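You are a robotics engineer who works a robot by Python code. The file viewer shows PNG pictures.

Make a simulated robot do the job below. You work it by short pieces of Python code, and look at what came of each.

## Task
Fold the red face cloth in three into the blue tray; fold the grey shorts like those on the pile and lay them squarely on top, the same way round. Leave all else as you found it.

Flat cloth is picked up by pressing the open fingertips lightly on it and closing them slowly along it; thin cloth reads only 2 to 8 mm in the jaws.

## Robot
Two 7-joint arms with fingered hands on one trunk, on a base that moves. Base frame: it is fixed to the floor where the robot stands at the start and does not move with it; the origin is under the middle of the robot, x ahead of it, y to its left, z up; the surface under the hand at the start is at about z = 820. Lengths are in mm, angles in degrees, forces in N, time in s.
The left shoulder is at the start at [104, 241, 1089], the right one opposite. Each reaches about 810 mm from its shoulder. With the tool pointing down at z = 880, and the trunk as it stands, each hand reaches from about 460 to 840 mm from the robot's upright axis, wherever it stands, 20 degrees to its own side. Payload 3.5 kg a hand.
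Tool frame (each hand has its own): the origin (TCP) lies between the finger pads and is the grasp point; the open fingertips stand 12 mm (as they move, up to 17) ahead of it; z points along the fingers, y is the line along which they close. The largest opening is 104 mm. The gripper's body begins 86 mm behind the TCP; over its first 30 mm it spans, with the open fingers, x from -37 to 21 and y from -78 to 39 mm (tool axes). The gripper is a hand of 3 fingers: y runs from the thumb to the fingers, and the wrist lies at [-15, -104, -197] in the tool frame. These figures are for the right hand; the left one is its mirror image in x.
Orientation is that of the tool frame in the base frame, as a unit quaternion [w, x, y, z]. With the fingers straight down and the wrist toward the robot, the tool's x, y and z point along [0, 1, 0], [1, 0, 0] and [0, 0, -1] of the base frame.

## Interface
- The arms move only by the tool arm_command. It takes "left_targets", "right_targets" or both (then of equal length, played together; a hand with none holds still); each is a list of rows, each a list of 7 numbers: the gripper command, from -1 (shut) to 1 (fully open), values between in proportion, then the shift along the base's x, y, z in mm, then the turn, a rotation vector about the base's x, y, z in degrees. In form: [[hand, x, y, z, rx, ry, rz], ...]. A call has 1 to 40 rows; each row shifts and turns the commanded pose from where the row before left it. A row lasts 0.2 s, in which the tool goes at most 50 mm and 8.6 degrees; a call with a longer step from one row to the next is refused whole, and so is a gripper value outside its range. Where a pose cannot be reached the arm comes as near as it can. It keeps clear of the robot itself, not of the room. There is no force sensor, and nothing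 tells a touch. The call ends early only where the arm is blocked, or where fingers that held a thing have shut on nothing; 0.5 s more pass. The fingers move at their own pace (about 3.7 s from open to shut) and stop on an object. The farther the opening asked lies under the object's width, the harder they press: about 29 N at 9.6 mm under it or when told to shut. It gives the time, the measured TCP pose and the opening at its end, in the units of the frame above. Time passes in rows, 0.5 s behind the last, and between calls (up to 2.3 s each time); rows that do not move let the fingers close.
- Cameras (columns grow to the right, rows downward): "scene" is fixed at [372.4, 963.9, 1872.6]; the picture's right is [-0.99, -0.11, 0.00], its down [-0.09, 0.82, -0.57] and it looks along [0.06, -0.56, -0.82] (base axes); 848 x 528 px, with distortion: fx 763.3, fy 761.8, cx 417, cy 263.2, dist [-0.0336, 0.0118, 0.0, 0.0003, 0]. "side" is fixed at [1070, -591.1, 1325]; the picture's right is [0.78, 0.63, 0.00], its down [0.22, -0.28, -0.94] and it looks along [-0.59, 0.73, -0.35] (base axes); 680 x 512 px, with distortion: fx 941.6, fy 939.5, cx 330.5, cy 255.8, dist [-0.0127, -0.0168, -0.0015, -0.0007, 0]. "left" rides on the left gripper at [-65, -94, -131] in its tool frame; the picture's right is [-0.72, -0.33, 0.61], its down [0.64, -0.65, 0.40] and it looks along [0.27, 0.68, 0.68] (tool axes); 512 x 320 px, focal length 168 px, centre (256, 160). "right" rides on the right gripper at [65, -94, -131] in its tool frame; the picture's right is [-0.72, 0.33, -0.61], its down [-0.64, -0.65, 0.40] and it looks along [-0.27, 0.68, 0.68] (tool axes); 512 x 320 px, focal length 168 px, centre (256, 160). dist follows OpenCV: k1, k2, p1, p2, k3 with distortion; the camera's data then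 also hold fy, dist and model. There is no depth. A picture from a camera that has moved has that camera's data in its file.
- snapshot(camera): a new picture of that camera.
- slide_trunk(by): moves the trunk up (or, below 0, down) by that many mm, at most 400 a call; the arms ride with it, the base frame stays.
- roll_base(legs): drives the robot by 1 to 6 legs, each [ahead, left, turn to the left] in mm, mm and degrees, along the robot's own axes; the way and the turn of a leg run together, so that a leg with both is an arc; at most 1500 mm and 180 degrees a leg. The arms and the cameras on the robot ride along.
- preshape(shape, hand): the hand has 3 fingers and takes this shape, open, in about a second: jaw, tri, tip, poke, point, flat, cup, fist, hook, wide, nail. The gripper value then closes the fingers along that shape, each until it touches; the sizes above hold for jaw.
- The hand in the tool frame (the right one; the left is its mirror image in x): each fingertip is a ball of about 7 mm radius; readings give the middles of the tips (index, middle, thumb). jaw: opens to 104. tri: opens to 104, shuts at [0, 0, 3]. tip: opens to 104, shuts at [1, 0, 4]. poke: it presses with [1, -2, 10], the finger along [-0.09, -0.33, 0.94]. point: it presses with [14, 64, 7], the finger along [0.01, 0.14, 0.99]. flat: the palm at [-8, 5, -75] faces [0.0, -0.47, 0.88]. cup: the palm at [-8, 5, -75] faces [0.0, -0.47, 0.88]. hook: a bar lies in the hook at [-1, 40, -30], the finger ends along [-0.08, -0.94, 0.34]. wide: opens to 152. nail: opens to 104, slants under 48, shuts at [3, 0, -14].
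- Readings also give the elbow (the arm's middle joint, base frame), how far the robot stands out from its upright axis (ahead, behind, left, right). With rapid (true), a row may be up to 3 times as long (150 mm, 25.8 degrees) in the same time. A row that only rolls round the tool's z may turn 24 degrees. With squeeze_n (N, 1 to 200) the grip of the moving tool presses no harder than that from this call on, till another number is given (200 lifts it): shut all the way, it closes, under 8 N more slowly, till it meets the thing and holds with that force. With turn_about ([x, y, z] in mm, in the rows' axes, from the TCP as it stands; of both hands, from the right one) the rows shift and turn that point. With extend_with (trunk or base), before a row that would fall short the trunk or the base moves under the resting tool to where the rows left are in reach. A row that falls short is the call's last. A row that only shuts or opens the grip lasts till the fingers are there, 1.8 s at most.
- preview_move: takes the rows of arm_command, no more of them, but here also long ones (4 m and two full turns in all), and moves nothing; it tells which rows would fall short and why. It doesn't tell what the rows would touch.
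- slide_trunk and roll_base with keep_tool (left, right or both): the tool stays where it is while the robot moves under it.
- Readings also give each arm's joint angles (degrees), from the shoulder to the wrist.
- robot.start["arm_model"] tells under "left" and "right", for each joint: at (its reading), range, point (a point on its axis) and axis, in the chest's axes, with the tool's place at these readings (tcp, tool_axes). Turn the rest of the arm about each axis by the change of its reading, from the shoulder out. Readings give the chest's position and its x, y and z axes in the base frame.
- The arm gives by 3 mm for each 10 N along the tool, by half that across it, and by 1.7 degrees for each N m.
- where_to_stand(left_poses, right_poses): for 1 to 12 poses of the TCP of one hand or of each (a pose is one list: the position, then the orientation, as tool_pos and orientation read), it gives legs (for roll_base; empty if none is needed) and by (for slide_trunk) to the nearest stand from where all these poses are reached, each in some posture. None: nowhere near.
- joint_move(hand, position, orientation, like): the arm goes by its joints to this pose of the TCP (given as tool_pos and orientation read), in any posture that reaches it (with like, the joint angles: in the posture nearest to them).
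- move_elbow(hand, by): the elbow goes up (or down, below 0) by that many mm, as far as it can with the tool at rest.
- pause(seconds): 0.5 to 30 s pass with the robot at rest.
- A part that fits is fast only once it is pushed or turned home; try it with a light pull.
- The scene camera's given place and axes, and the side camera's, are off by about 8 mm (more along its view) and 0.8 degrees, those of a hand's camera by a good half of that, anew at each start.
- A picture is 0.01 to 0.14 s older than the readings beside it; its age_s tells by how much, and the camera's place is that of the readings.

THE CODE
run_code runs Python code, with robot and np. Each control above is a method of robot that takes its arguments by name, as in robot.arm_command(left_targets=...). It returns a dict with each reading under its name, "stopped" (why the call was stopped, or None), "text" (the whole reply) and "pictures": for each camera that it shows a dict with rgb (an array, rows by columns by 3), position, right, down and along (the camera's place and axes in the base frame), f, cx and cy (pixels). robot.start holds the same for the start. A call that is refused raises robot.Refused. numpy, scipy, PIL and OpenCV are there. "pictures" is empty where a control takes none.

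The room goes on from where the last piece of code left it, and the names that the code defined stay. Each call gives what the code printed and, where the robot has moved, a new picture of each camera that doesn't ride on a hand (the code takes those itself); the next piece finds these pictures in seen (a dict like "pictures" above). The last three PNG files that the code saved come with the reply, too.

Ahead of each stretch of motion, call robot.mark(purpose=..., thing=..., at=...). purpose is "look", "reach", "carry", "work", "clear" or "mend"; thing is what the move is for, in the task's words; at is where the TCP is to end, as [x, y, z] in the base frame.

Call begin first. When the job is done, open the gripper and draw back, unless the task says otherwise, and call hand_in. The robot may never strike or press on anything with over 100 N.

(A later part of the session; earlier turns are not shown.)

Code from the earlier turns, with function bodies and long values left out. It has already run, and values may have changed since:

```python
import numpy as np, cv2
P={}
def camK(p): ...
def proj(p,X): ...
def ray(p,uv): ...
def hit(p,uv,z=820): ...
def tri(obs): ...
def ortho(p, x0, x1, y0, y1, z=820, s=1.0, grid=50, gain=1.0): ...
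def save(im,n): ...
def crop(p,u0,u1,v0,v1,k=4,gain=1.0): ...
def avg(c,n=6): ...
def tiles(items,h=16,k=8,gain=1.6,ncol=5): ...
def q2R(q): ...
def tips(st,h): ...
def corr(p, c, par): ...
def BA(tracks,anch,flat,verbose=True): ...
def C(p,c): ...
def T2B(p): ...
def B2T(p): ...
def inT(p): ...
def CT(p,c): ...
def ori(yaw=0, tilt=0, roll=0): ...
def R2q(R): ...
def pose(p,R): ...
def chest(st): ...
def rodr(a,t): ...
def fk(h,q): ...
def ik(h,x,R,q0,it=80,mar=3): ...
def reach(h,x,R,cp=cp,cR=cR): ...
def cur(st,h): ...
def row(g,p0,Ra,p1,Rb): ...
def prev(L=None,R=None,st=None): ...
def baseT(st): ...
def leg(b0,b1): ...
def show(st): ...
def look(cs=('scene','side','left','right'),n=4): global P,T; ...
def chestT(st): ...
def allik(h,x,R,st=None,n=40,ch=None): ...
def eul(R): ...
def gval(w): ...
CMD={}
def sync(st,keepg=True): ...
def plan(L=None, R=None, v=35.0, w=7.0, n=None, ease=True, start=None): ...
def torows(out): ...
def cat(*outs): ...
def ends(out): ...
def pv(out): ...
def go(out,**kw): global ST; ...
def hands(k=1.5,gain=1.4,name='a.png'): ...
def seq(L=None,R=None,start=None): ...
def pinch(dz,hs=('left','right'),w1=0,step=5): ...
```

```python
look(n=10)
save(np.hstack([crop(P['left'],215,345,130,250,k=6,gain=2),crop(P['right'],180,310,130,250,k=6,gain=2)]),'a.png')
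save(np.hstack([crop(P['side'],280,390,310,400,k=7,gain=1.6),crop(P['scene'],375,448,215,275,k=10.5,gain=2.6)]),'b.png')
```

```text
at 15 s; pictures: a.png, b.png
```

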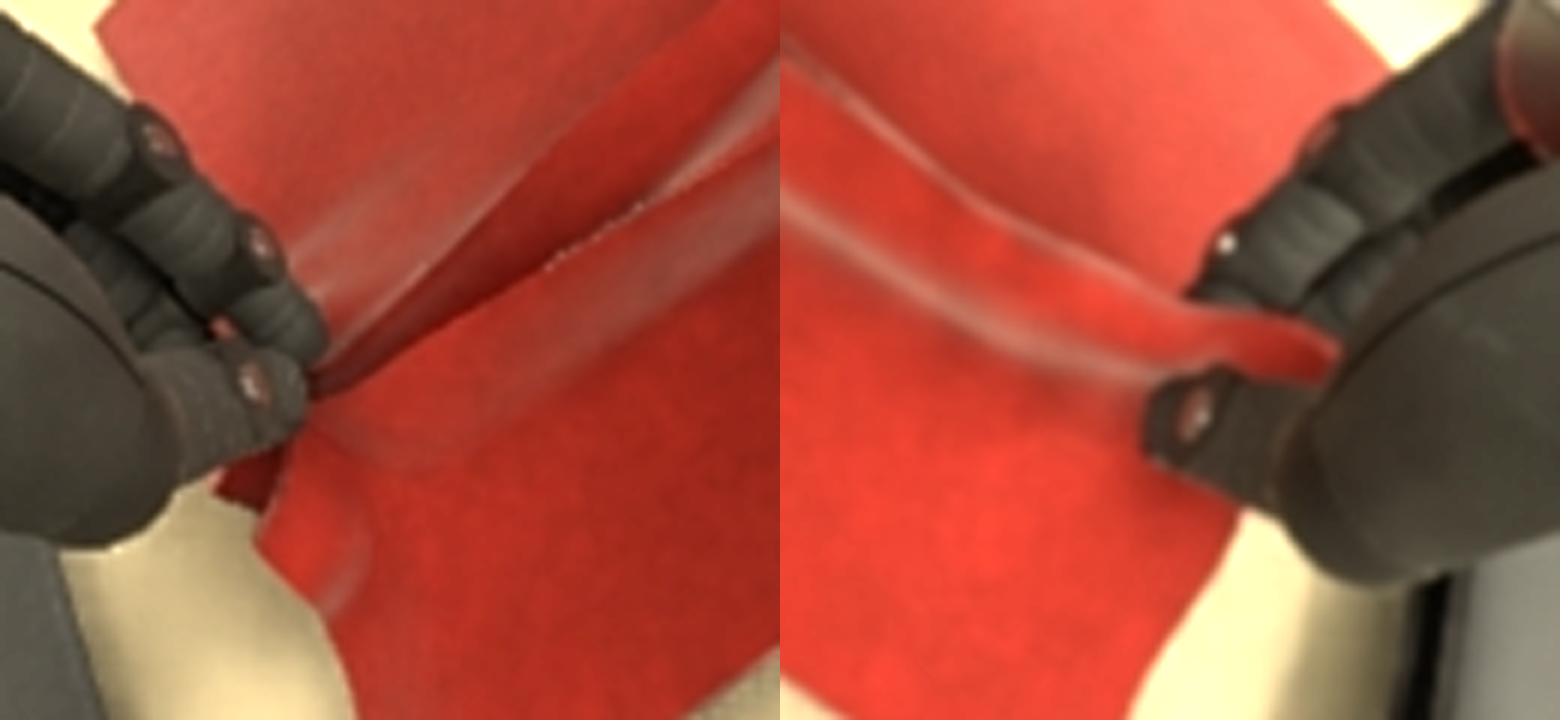

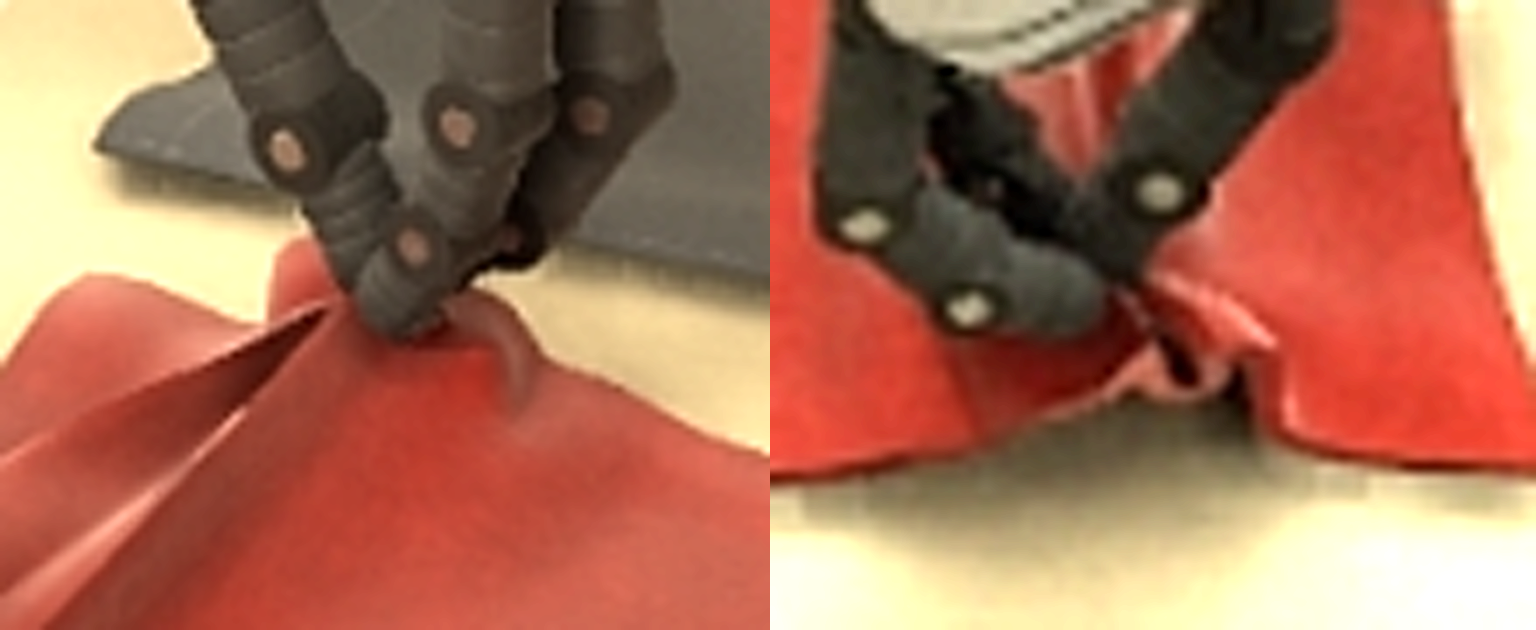

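```python
robot.mark(purpose='mend',thing='red face cloth',at=[float(a) for a in T2B([483,107,834])])
a=plan(L=[[483,107,835,0,0,0,0]],v=9)
S=[[483,107,835-1.2*min(1,i/6),0,0,0,w] for i,w in enumerate(np.linspace(5,62,12))]
go(cat(a,seq(L=S,start=ends(a))))
look();hands()
save(crop(P['side'],100,420,300,500,k=4,gain=1.3),'b.png')
save(crop(P['scene'],290,480,100,280,k=5,gain=2.0),'c.png')
```

```text
t 19.4 stopped None base [-68.2 -12.6  -0.1] chest [16.4, -11.6, 1093.2] pitch 13.6
  left [483.7 107.2 835.7] yaw/tilt/roll [ 0.3 -0.1 -0.1] w 66.0 q [80.4, 35.6, -73.2, 113.7, 38.6, -88.6, 71.6] elb [277. 379. 993.] 
     tips [[-6.3, 39.2, 4.0], [11.2, 39.0, 3.7], [-1.0, -42.9, 3.1]] tipz [831.6 831.9 832.7]
  right [ 488.  -136.4  858.1] yaw/tilt/roll [-0.3  0.1 -0.3] w 6.0 q [98.4, 37.1, -90.4, 113.5, 48.3, -81.2, 80.2] elb [ 291. -413. 1065.] 
     tips [[6.1, 9.5, 3.0], [-10.8, 8.0, 2.3], [1.4, -6.8, 1.7]] tipz [855.1 855.9 856.4]
  err left [0.7 0.2 1.9]
at 20 s; pictures: scene, side, a.png, b.png, c.png
```

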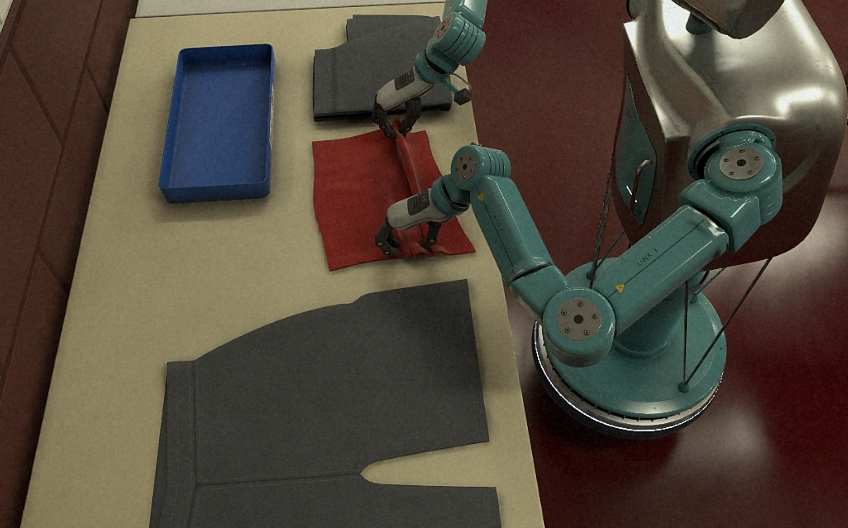

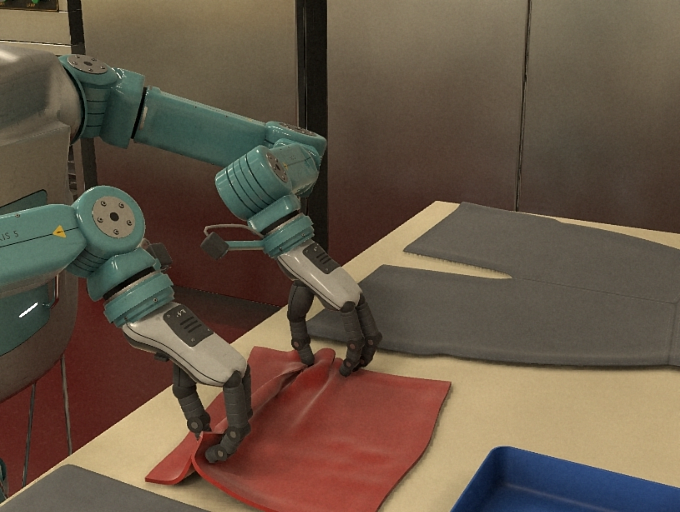

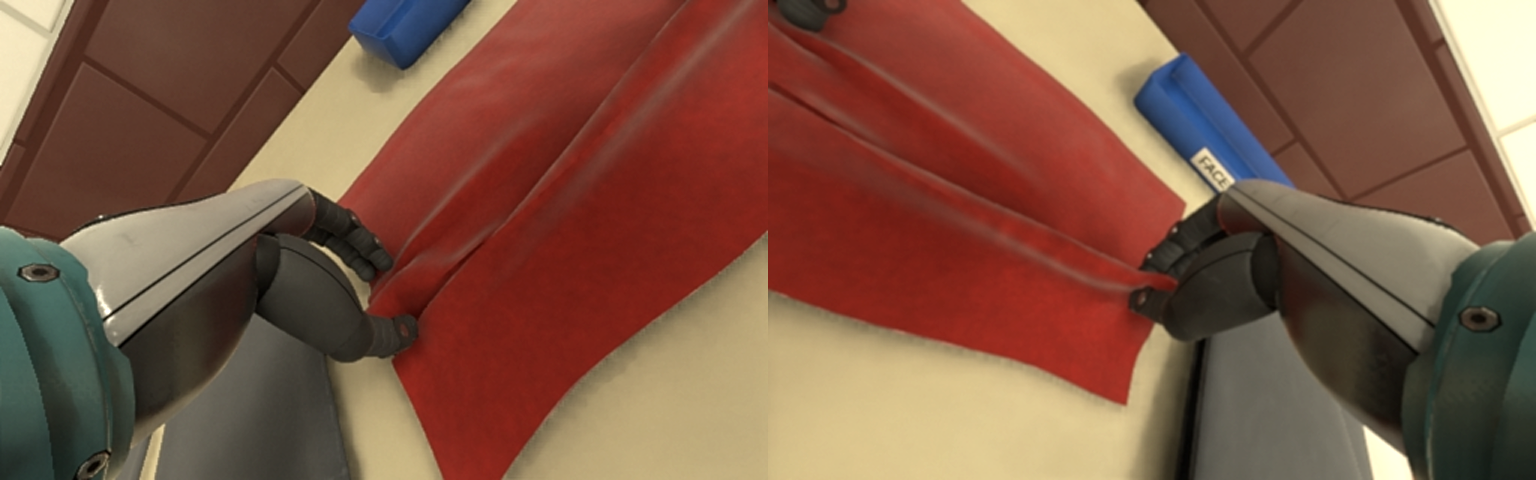

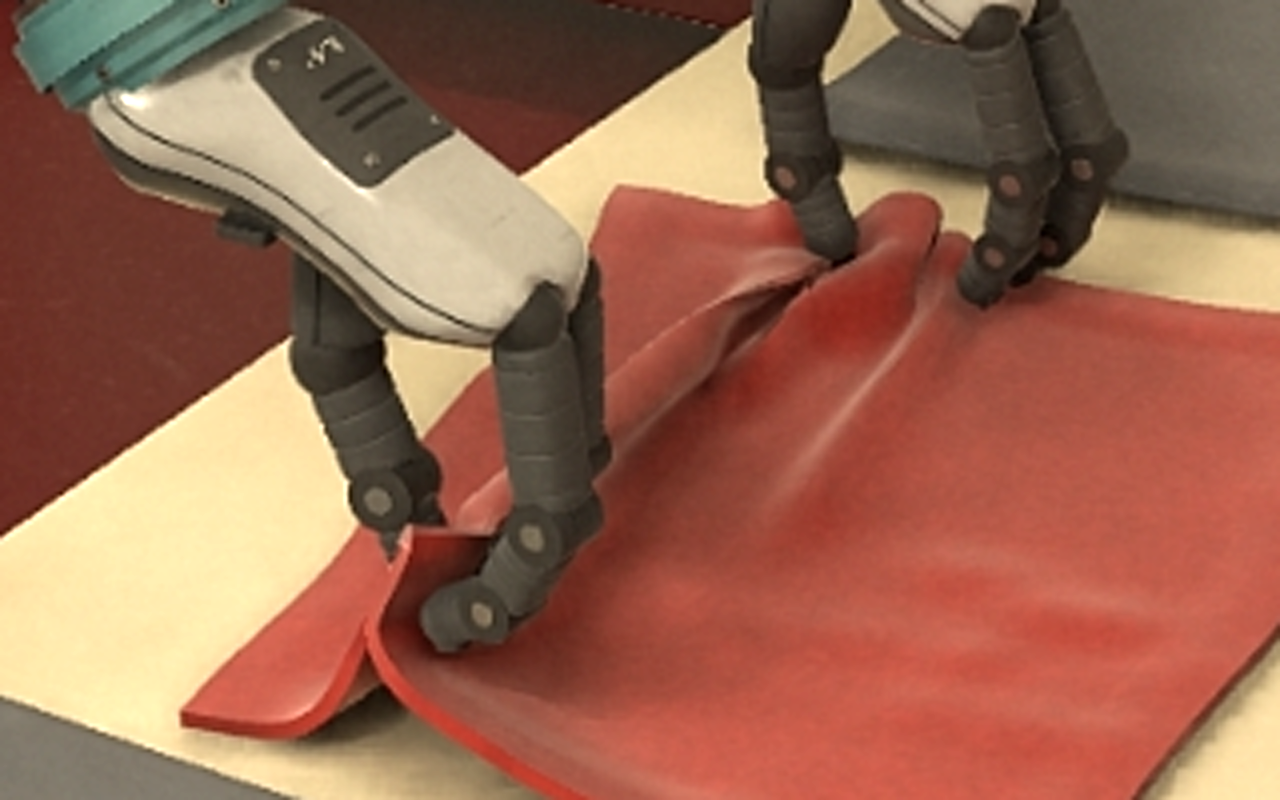

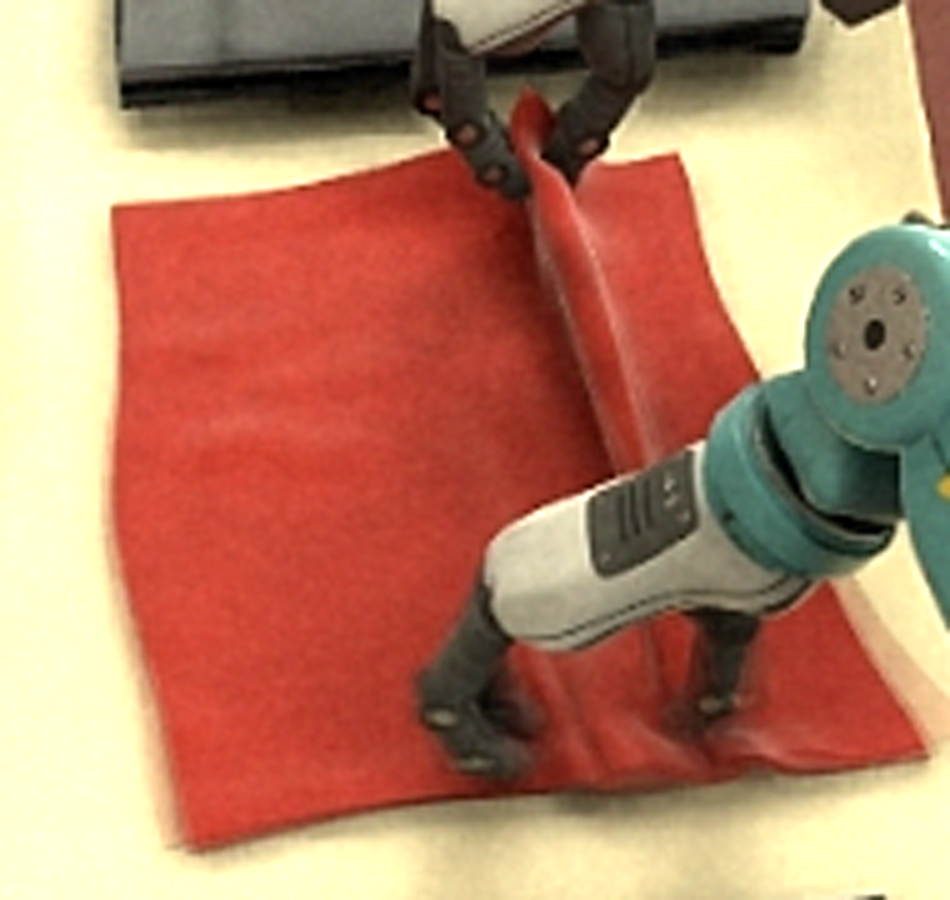

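```python
look(n=8)
save(np.hstack([crop(P['left'],215,345,130,250,k=6,gain=2),crop(P['side'],265,395,300,420,k=6,gain=1.5)]),'a.png')
save(crop(P['scene'],365,485,205,275,k=11,gain=2.6),'b.png')
save(np.hstack([ortho(T['scene'],320,720,-200,200,z=826,s=1.8,gain=1.7),ortho(T['left'],320,720,-200,200,z=826,s=1.8,gain=1.5)]),'c.png')
```

```text
at 20 s; pictures: a.png, b.png, c.png
```

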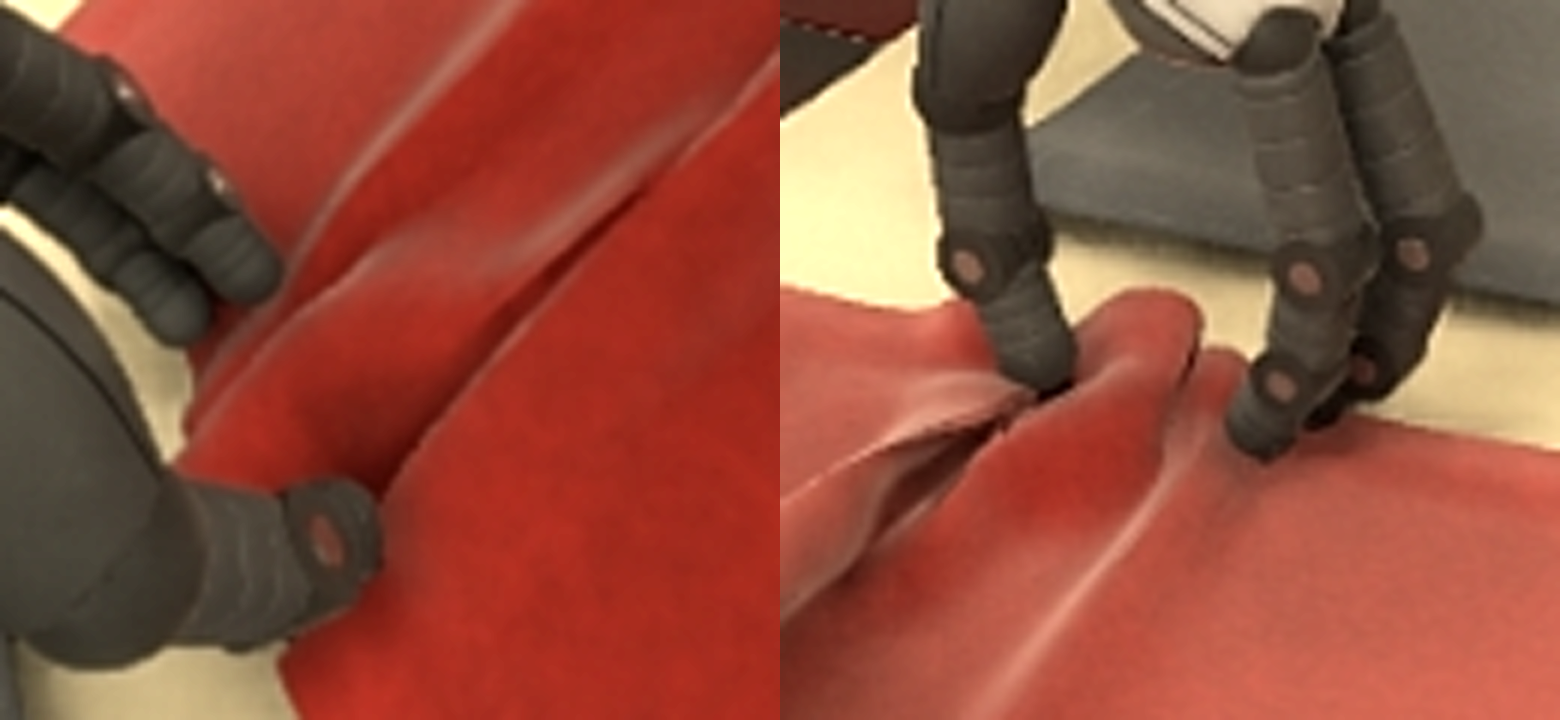

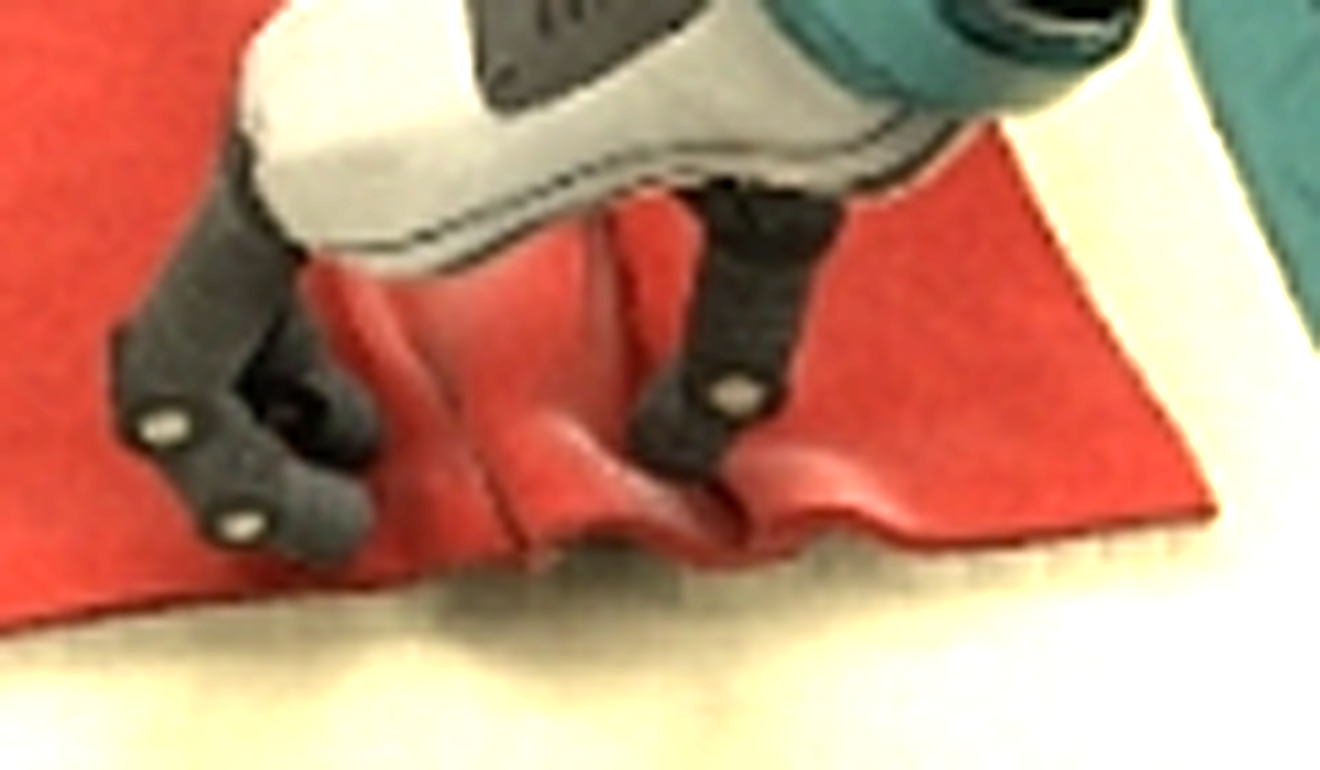

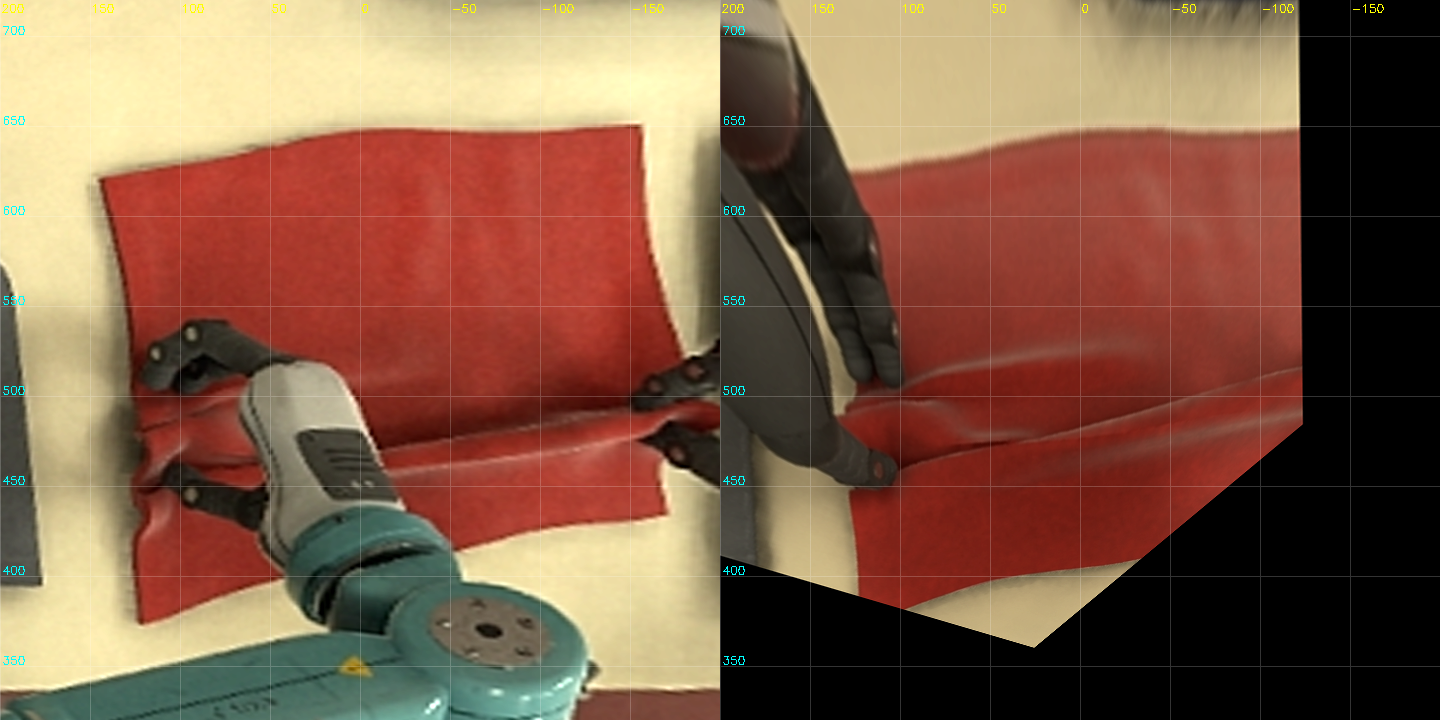

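```python
r=robot.snapshot(camera='left');print(r['text'],r['taken'])
ST=robot.pause(seconds=0.5);show(ST);print(ST['text'])
look(n=4)
save(np.hstack([crop(P['left'],215,345,130,250,k=6,gain=2),crop(P['side'],265,395,300,420,k=6,gain=1.5)]),'a.png')
```

```text
taken 
t 20.6 stopped None base [-68.2 -12.6  -0.1] chest [16.3, -11.7, 1093.3] pitch 13.6
  left [483.7 106.9 835.7] yaw/tilt/roll [ 0.1 -0.2  0. ] w 40.2 q [80.5, 35.5, -73.2, 113.6, 38.6, -88.5, 71.5] elb [277. 379. 993.] 
     tips [[-5.1, 24.4, 4.5], [11.0, 26.9, 3.0], [-1.0, -26.9, 2.1]] tipz [831.1 832.6 833.7]
  right [ 488.  -136.7  858.2] yaw/tilt/roll [-0.3  0.1 -0.3] w 6.0 q [98.4, 37.1, -90.3, 113.5, 48.3, -81.2, 80.2] elb [ 291. -413. 1065.] 
     tips [[6.0, 8.9, 3.1], [-10.8, 8.0, 2.3], [1.4, -6.8, 1.7]] tipz [855.1 856.  856.5]
time: 20.6
left_tool_pos: [456.4, 192.7, 835.7]
left_orientation: [-0.001, 0.639, 0.769, -0.001]
left_gripper_width: 40.2
left_shape: jaw
left_fingertips: [[-5.1, 24.4, 4.5], [11.0, 26.9, 3.0], [-1.0, -26.9, 2.1]]
left_joint angles: [80.5, 35.5, -73.2, 113.6, 38.6, -88.5, 71.5]
left_elbow: [204.0, 423.0, 993.0]
right_tool_pos: [504.7, -46.1, 858.2]
right_orientation: [0.003, 0.642, 0.767, -0.001]
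right_gripper_width: 6.0
right_shape: jaw
right_fingertips: [[6.0, 8.9, 3.1], [-10.8, 8.0, 2.3], [1.4, -6.8, 1.7]]
right_joint angles: [98.4, 37.1, -90.3, 113.5, 48.3, -81.2, 80.2]
right_elbow: [361.0, -354.0, 1065.0]
trunk travel left (down, up): [-188.0, 566.0]
robot x, y, heading: [-64.8, -24.7, 10.3]
stands out: [620.0, 240.0, 460.0, 460.0]
chest position: [16.3, -11.7, 1093.3]
chest axes: [[0.9559, 0.1762, -0.2349], [-0.1812, 0.9834, 0.0001], [0.231, 0.0425, 0.972]]
at 21 s; pictures: scene, side, a.png
```

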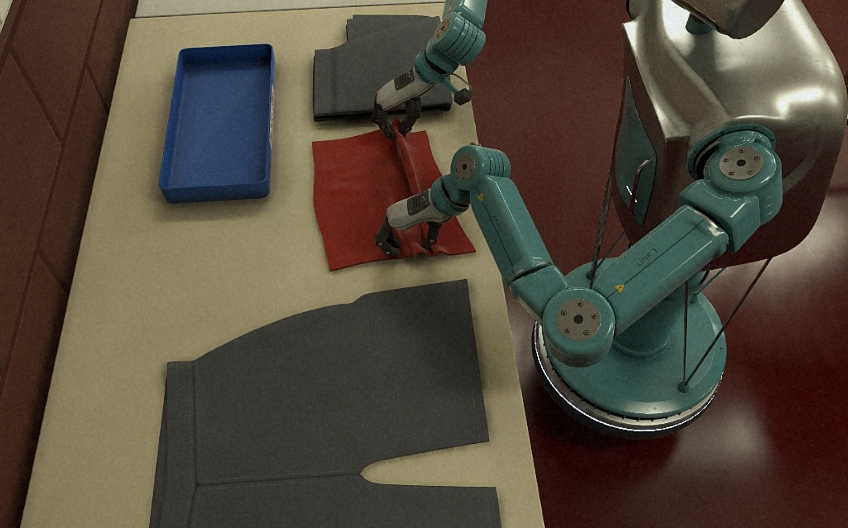

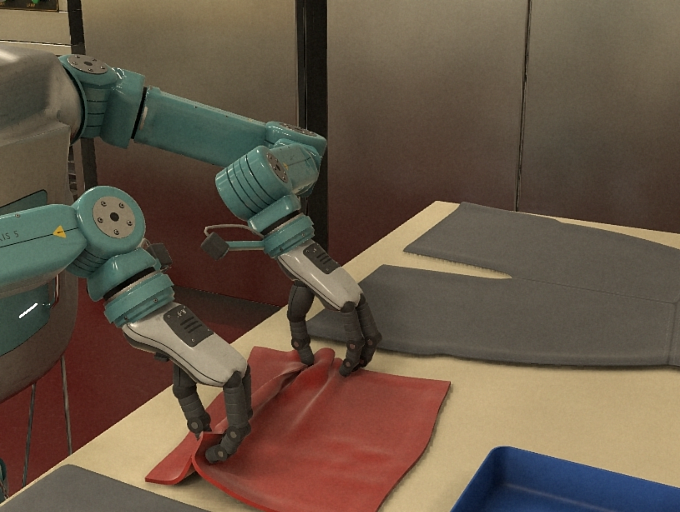

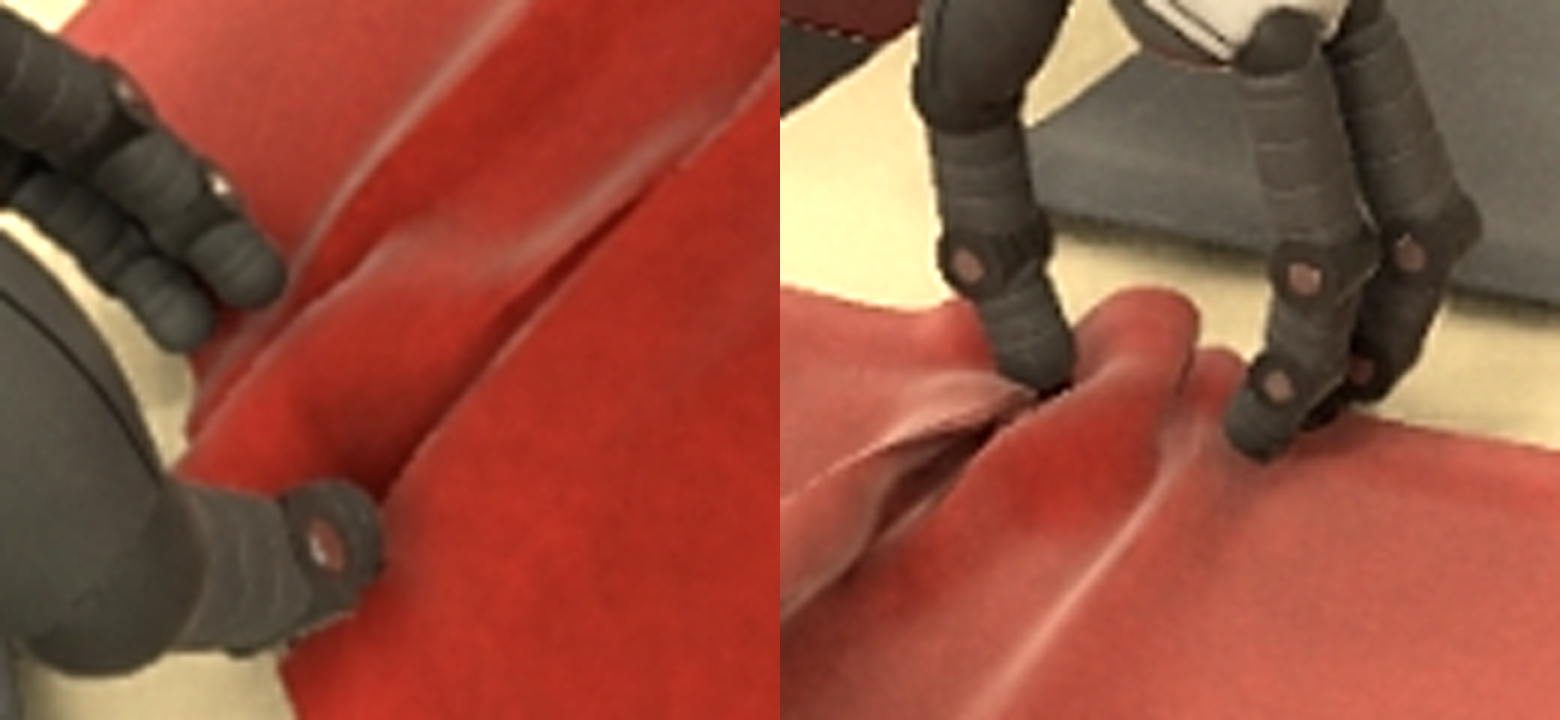

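```python
robot.mark(purpose='mend',thing='red face cloth',at=[float(a) for a in T2B([545,107,880])])
Ls=[];Rs=[]
for f in (0.3,0.75,1): Rs.append([488-7*f,-137,858-22.5*f,0,0,0,0]);Ls.append([483,107,833.8,0,0,0,62])
for i in range(12): Rs.append([481,-137,835.5-min(i+1,4)*0.3,0,0,0,104])
for i in range(6): Ls.append([483+6*(i+1),107,833.8,0,0,0,104])
Ls+=[[522,107,842,0,0,0,104],[525,107,853,0,0,0,104],[528,107,864,0,0,0,85],[532,107,872,0,0,0,80],[536,107,877,0,0,0,74],[540,107,880,0,0,0,68]]
for i,(u,z) in enumerate([(482,843),(486,856),(498,870),(515,878),(532,880),(545,880)]):
    Rs.append([u,-137,z,0,0,0,104 if i<2 else 50]);Ls.append([540+(i+1)*5/6,107,880,0,0,0,50])
go(seq(L=Ls,R=Rs))
look(n=1);look();hands()
save(np.hstack([ortho(T['scene'],320,720,-200,200,z=826,s=1.8,gain=1.7),ortho(T['side'],320,720,-200,200,z=826,s=1.8,gain=1.3)]),'c.png')
```

```text
t 25.3 stopped None base [-68.2 -12.6  -0.1] chest [16.5, -11.5, 1093.3] pitch 13.6
  left [545.2 106.8 879.5] yaw/tilt/roll [ 0.1 -0.   0. ] w 49.2 q [87.3, 30.5, -70.4, 99.0, 44.5, -85.8, 62.2] elb [ 298.  356. 1021.] 
     tips [[-6.3, 32.2, 3.6], [10.9, 31.7, 3.4], [0.0, -33.4, 2.6]] tipz [875.9 876.1 876.9]
  right [ 545.3 -136.3  880.2] yaw/tilt/roll [-0.3 -0.  -0.3] w 49.2 q [100.7, 32.6, -88.2, 99.1, 52.9, -77.0, 70.5] elb [ 303. -393. 1076.] 
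     tips [[6.3, 31.4, 4.5], [-10.3, 33.5, 4.1], [0.2, -31.0, 3.3]] tipz [875.6 876.1 876.9]
  err left [ 0.2 -0.2 -0.5]
  err right [0.3 0.7 0.2]
at 25 s; pictures: scene, side, a.png, c.png
```

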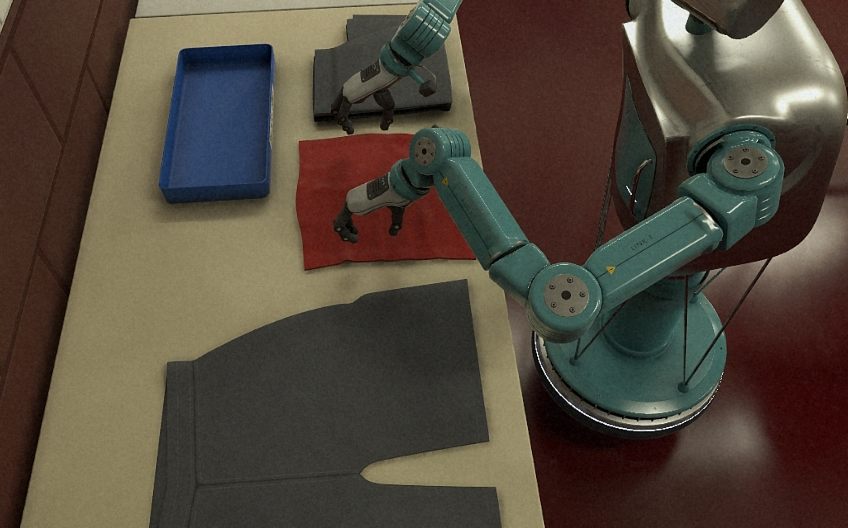

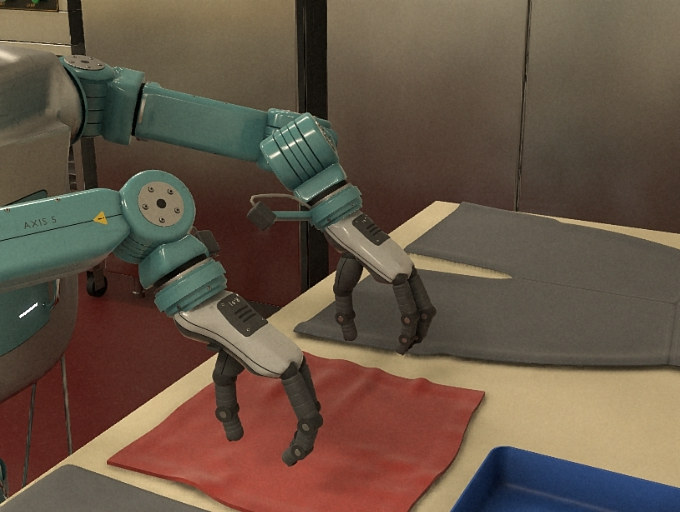

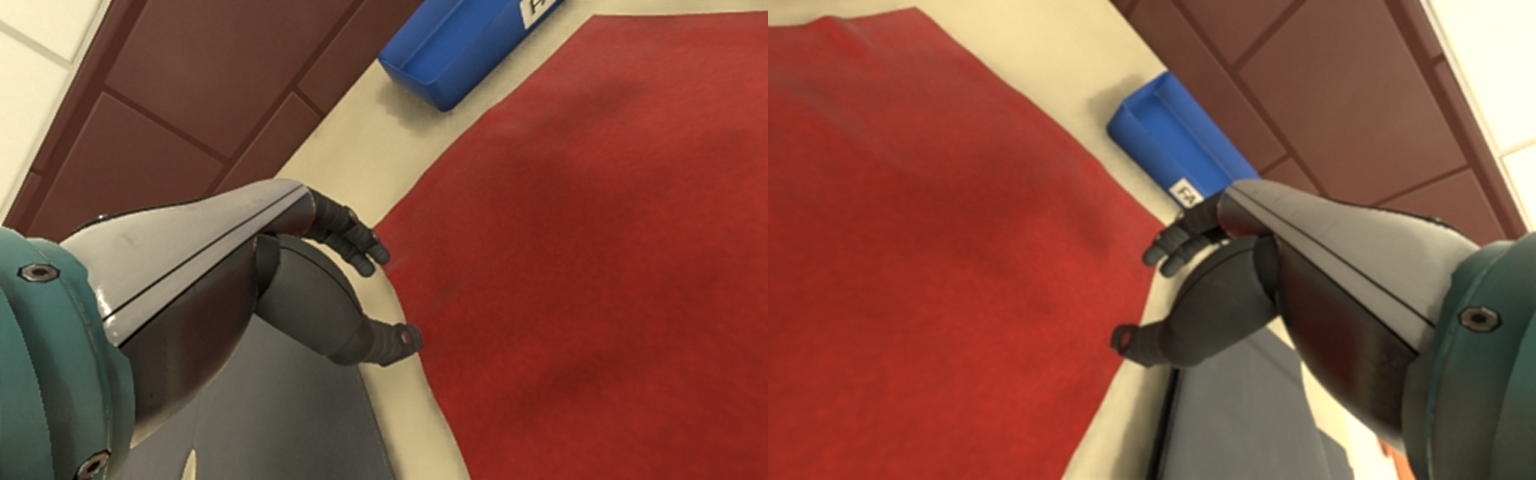

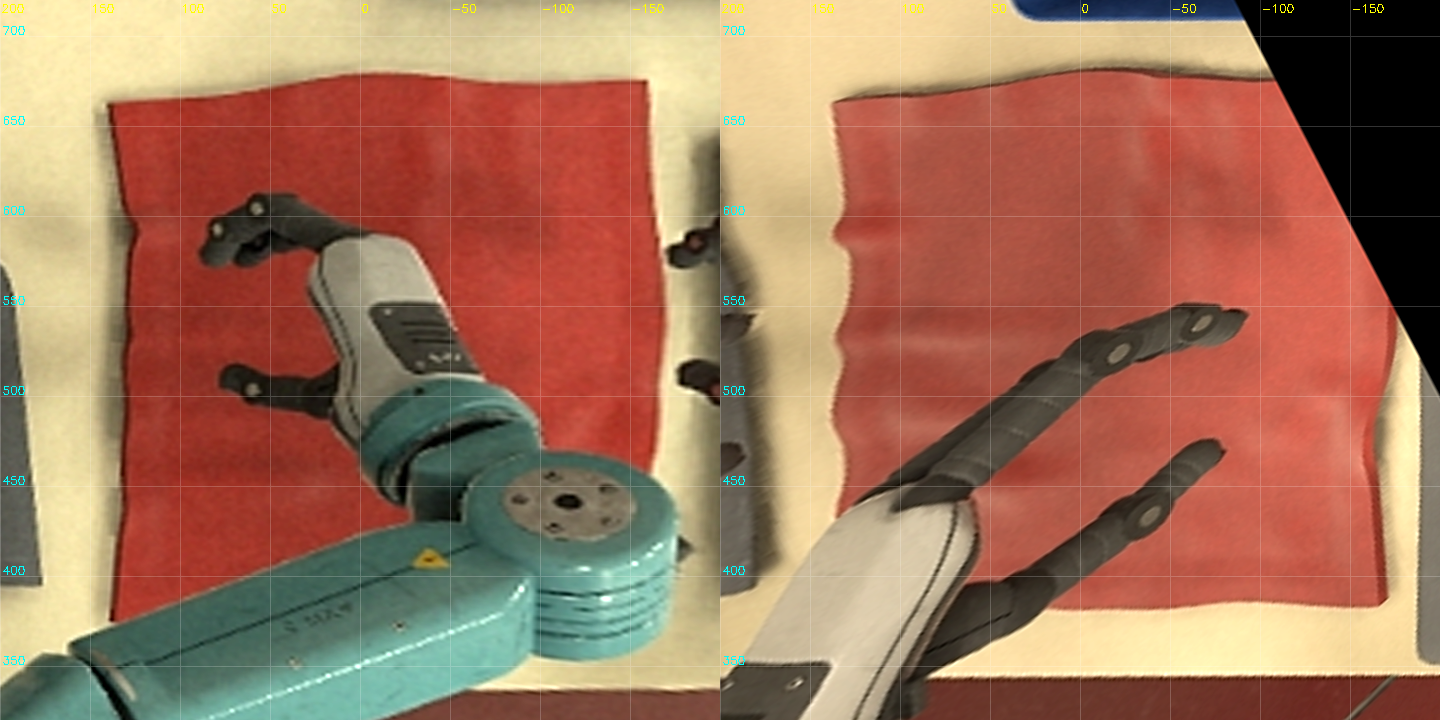

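```python
robot.mark(purpose='reach',thing='red face cloth',at=[float(a) for a in T2B([471,103,834])])
a=plan(L=[[485,104,865,0,0,0,36],[471,103,843,0,0,0,36]],R=[[490,-135,865,0,0,0,36],[478,-135,843,0,0,0,36]],v=22)
b=plan(L=[[471,103,833.8,0,0,0,36]],R=[[478,-135,833.2,0,0,0,36]],v=5,start=ends(a),ease=False)
go(cat(a,b))
robot.mark(purpose='work',thing='red face cloth',at=[float(a) for a in T2B([471,103,834])])
go(pinch(0))
look(n=1);look()
save(np.hstack([crop(P['left'],215,345,130,250,k=6,gain=2),crop(P['right'],180,310,130,250,k=6,gain=2)]),'a.png')
save(crop(P['side'],100,420,300,500,k=4,gain=1.3),'b.png')
```

```text
t 27.4 stopped None base [-68.2 -12.6  -0.1] chest [15.6, -11.7, 1095.0] pitch 13.5
  left [471.7 103.6 835.1] yaw/tilt/roll [ 0.1  0.1 -0.1] w 33.9 q [80.1, 35.8, -74.2, 116.2, 37.7, -89.6, 73.6] elb [275. 380. 994.] 
     tips [[-5.6, 23.5, 5.6], [10.3, 24.6, 4.4], [1.1, -25.8, 2.9]] tipz [829.5 830.7 832.2]
  right [ 478.  -134.6  834.9] yaw/tilt/roll [-0.3  0.2 -0.3] w 36.9 q [95.4, 37.1, -91.9, 114.8, 44.3, -80.5, 82.7] elb [ 288. -414. 1053.] 
     tips [[6.1, 24.7, 3.6], [-11.6, 24.6, 4.2], [0.0, -26.8, 3.0]] tipz [831.4 830.8 831.8]
  err left [0.7 0.6 1.3]
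  err right [0.  0.4 1.7]
t 29.9 stopped None base [-68.2 -12.6  -0.1] chest [15.6, -11.7, 1094.9] pitch 13.5
  left [471.2 103.3 834.4] yaw/tilt/roll [ 0.1  0.1 -0.1] w 5.4 q [80.0, 35.7, -74.2, 116.2, 37.7, -89.6, 73.6] elb [275. 380. 993.] 
     tips [[-5.4, 9.4, 3.8], [11.1, 6.3, 1.0], [-1.9, -1.9, 0.4]] tipz [830.6 833.4 834. ]
  right [ 477.8 -134.3  834.6] yaw/tilt/roll [-0.3  0.2 -0.3] w 5.4 q [95.3, 37.1, -91.9, 114.9, 44.3, -80.6, 82.7] elb [ 288. -414. 1053.] 
     tips [[5.6, 10.1, 2.8], [-12.3, 7.1, 1.0], [1.3, -4.3, -0.3]] tipz [831.8 833.7 834.9]
  err left [0.2 0.3 0.6]
  err right [-0.2  0.7  1.4]
at 30 s; pictures: scene, side, a.png, b.png
```

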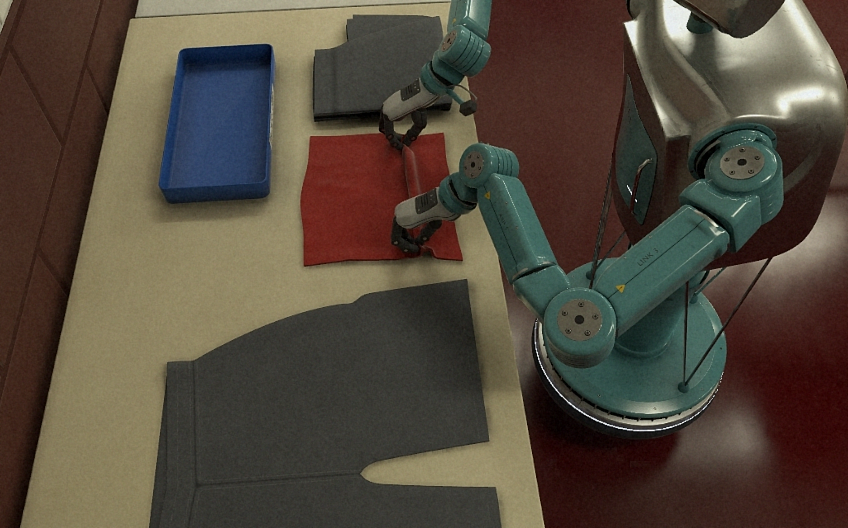

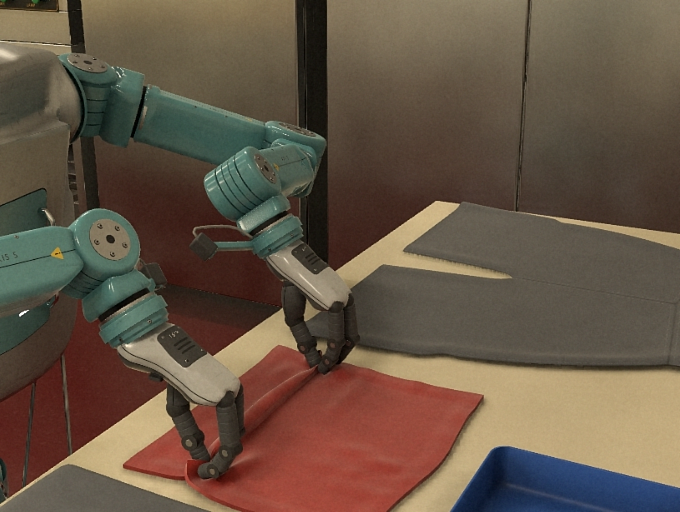

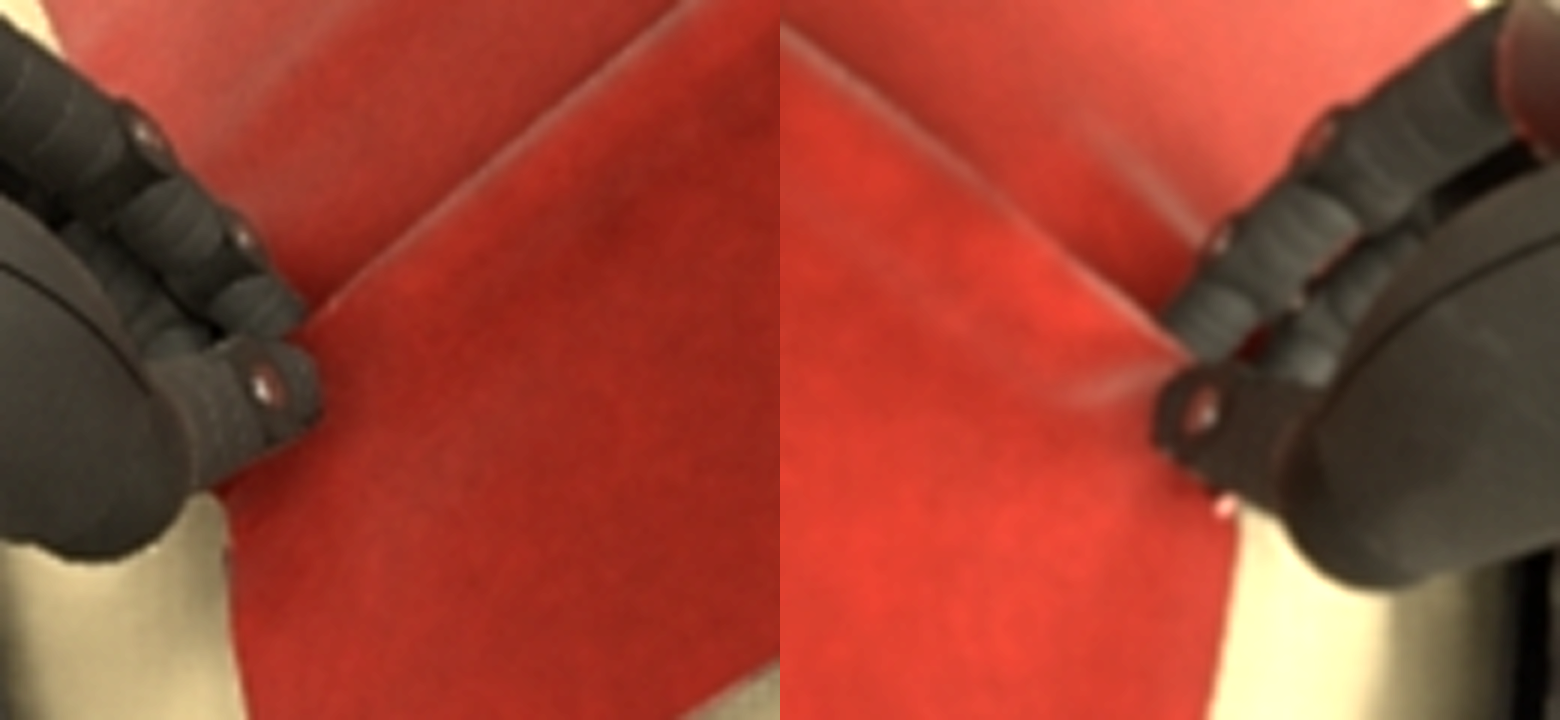

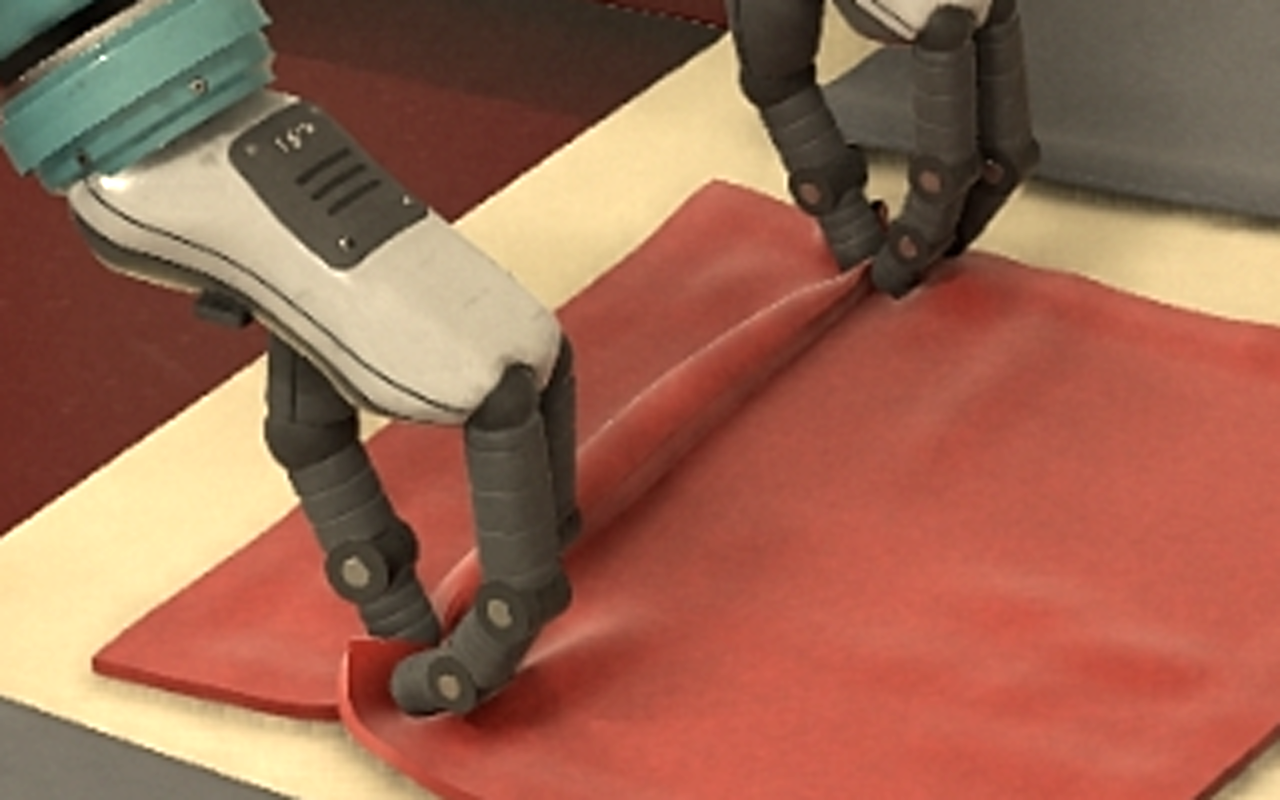

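```python
a=plan(L=[[474,103,850,0,0,0,0]],R=[[480,-135,850,0,0,0,0]],v=9,ease=False)
b=plan(L=[[520,103.5,920,0,6,0,0],[585,104,1000,0,14,0,0],[605,104,1075,0,20,0,0]],R=[[522,-135.5,920,0,6,0,0],[585,-136,1000,0,14,0,0],[605,-136,1075,0,20,0,0]],v=24,start=ends(a))
o=cat(a,b);r=robot.preview_move(**torows(o));print(r['text'][:300])
if 'every row' in r['text']:
    robot.mark(purpose='carry',thing='red face cloth',at=[float(a) for a in T2B([605,104,1075])])
    go(o);look(n=1);look();hands()
```

```text
every row is in reach
left fingertips at the last pose, as now bent (base frame): [[589.0, 209.0, 1074.0], [581.0, 224.0, 1076.0], [576.0, 210.0, 1074.0]]
right fingertips at the last pose, as now bent (base frame): [[628.0, -17.0, 1075.0], [629.0, -35.0, 1076.0], [616.0, -24.0, 1074.0]]
t 33.5 stopped None base [-68.2 -12.6  -0.1] chest [16.0, -11.6, 1094.8] pitch 13.5
  left [ 605.4  104.3 1074.5] yaw/tilt/roll [-0.2 20.2  0.2] w 0.6 q [103.5, 26.7, -64.4, 93.1, 40.8, -86.3, 55.9] elb [ 314.  339. 1103.] 
     tips [[-5.6, 9.8, 5.4], [10.5, 4.9, 1.9], [-3.5, -3.1, 1.2]] tipz [1072.8 1074.5 1072.3]
  right [ 604.9 -135.5 1074.8] yaw/tilt/roll [-0.1 20.  -0.3] w 3.3 q [115.0, 30.1, -80.5, 93.2, 49.8, -78.7, 64.0] elb [ 302. -381. 1150.] 
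     tips [[6.1, 9.0, 4.1], [-11.4, 6.7, 2.9], [-0.6, -4.4, 0.6]] tipz [1074.  1074.4 1072.7]
  err left [ 0.4  0.3 -0.5]
  err right [-0.1  0.5 -0.2]
at 36 s; pictures: scene, side, a.png
```

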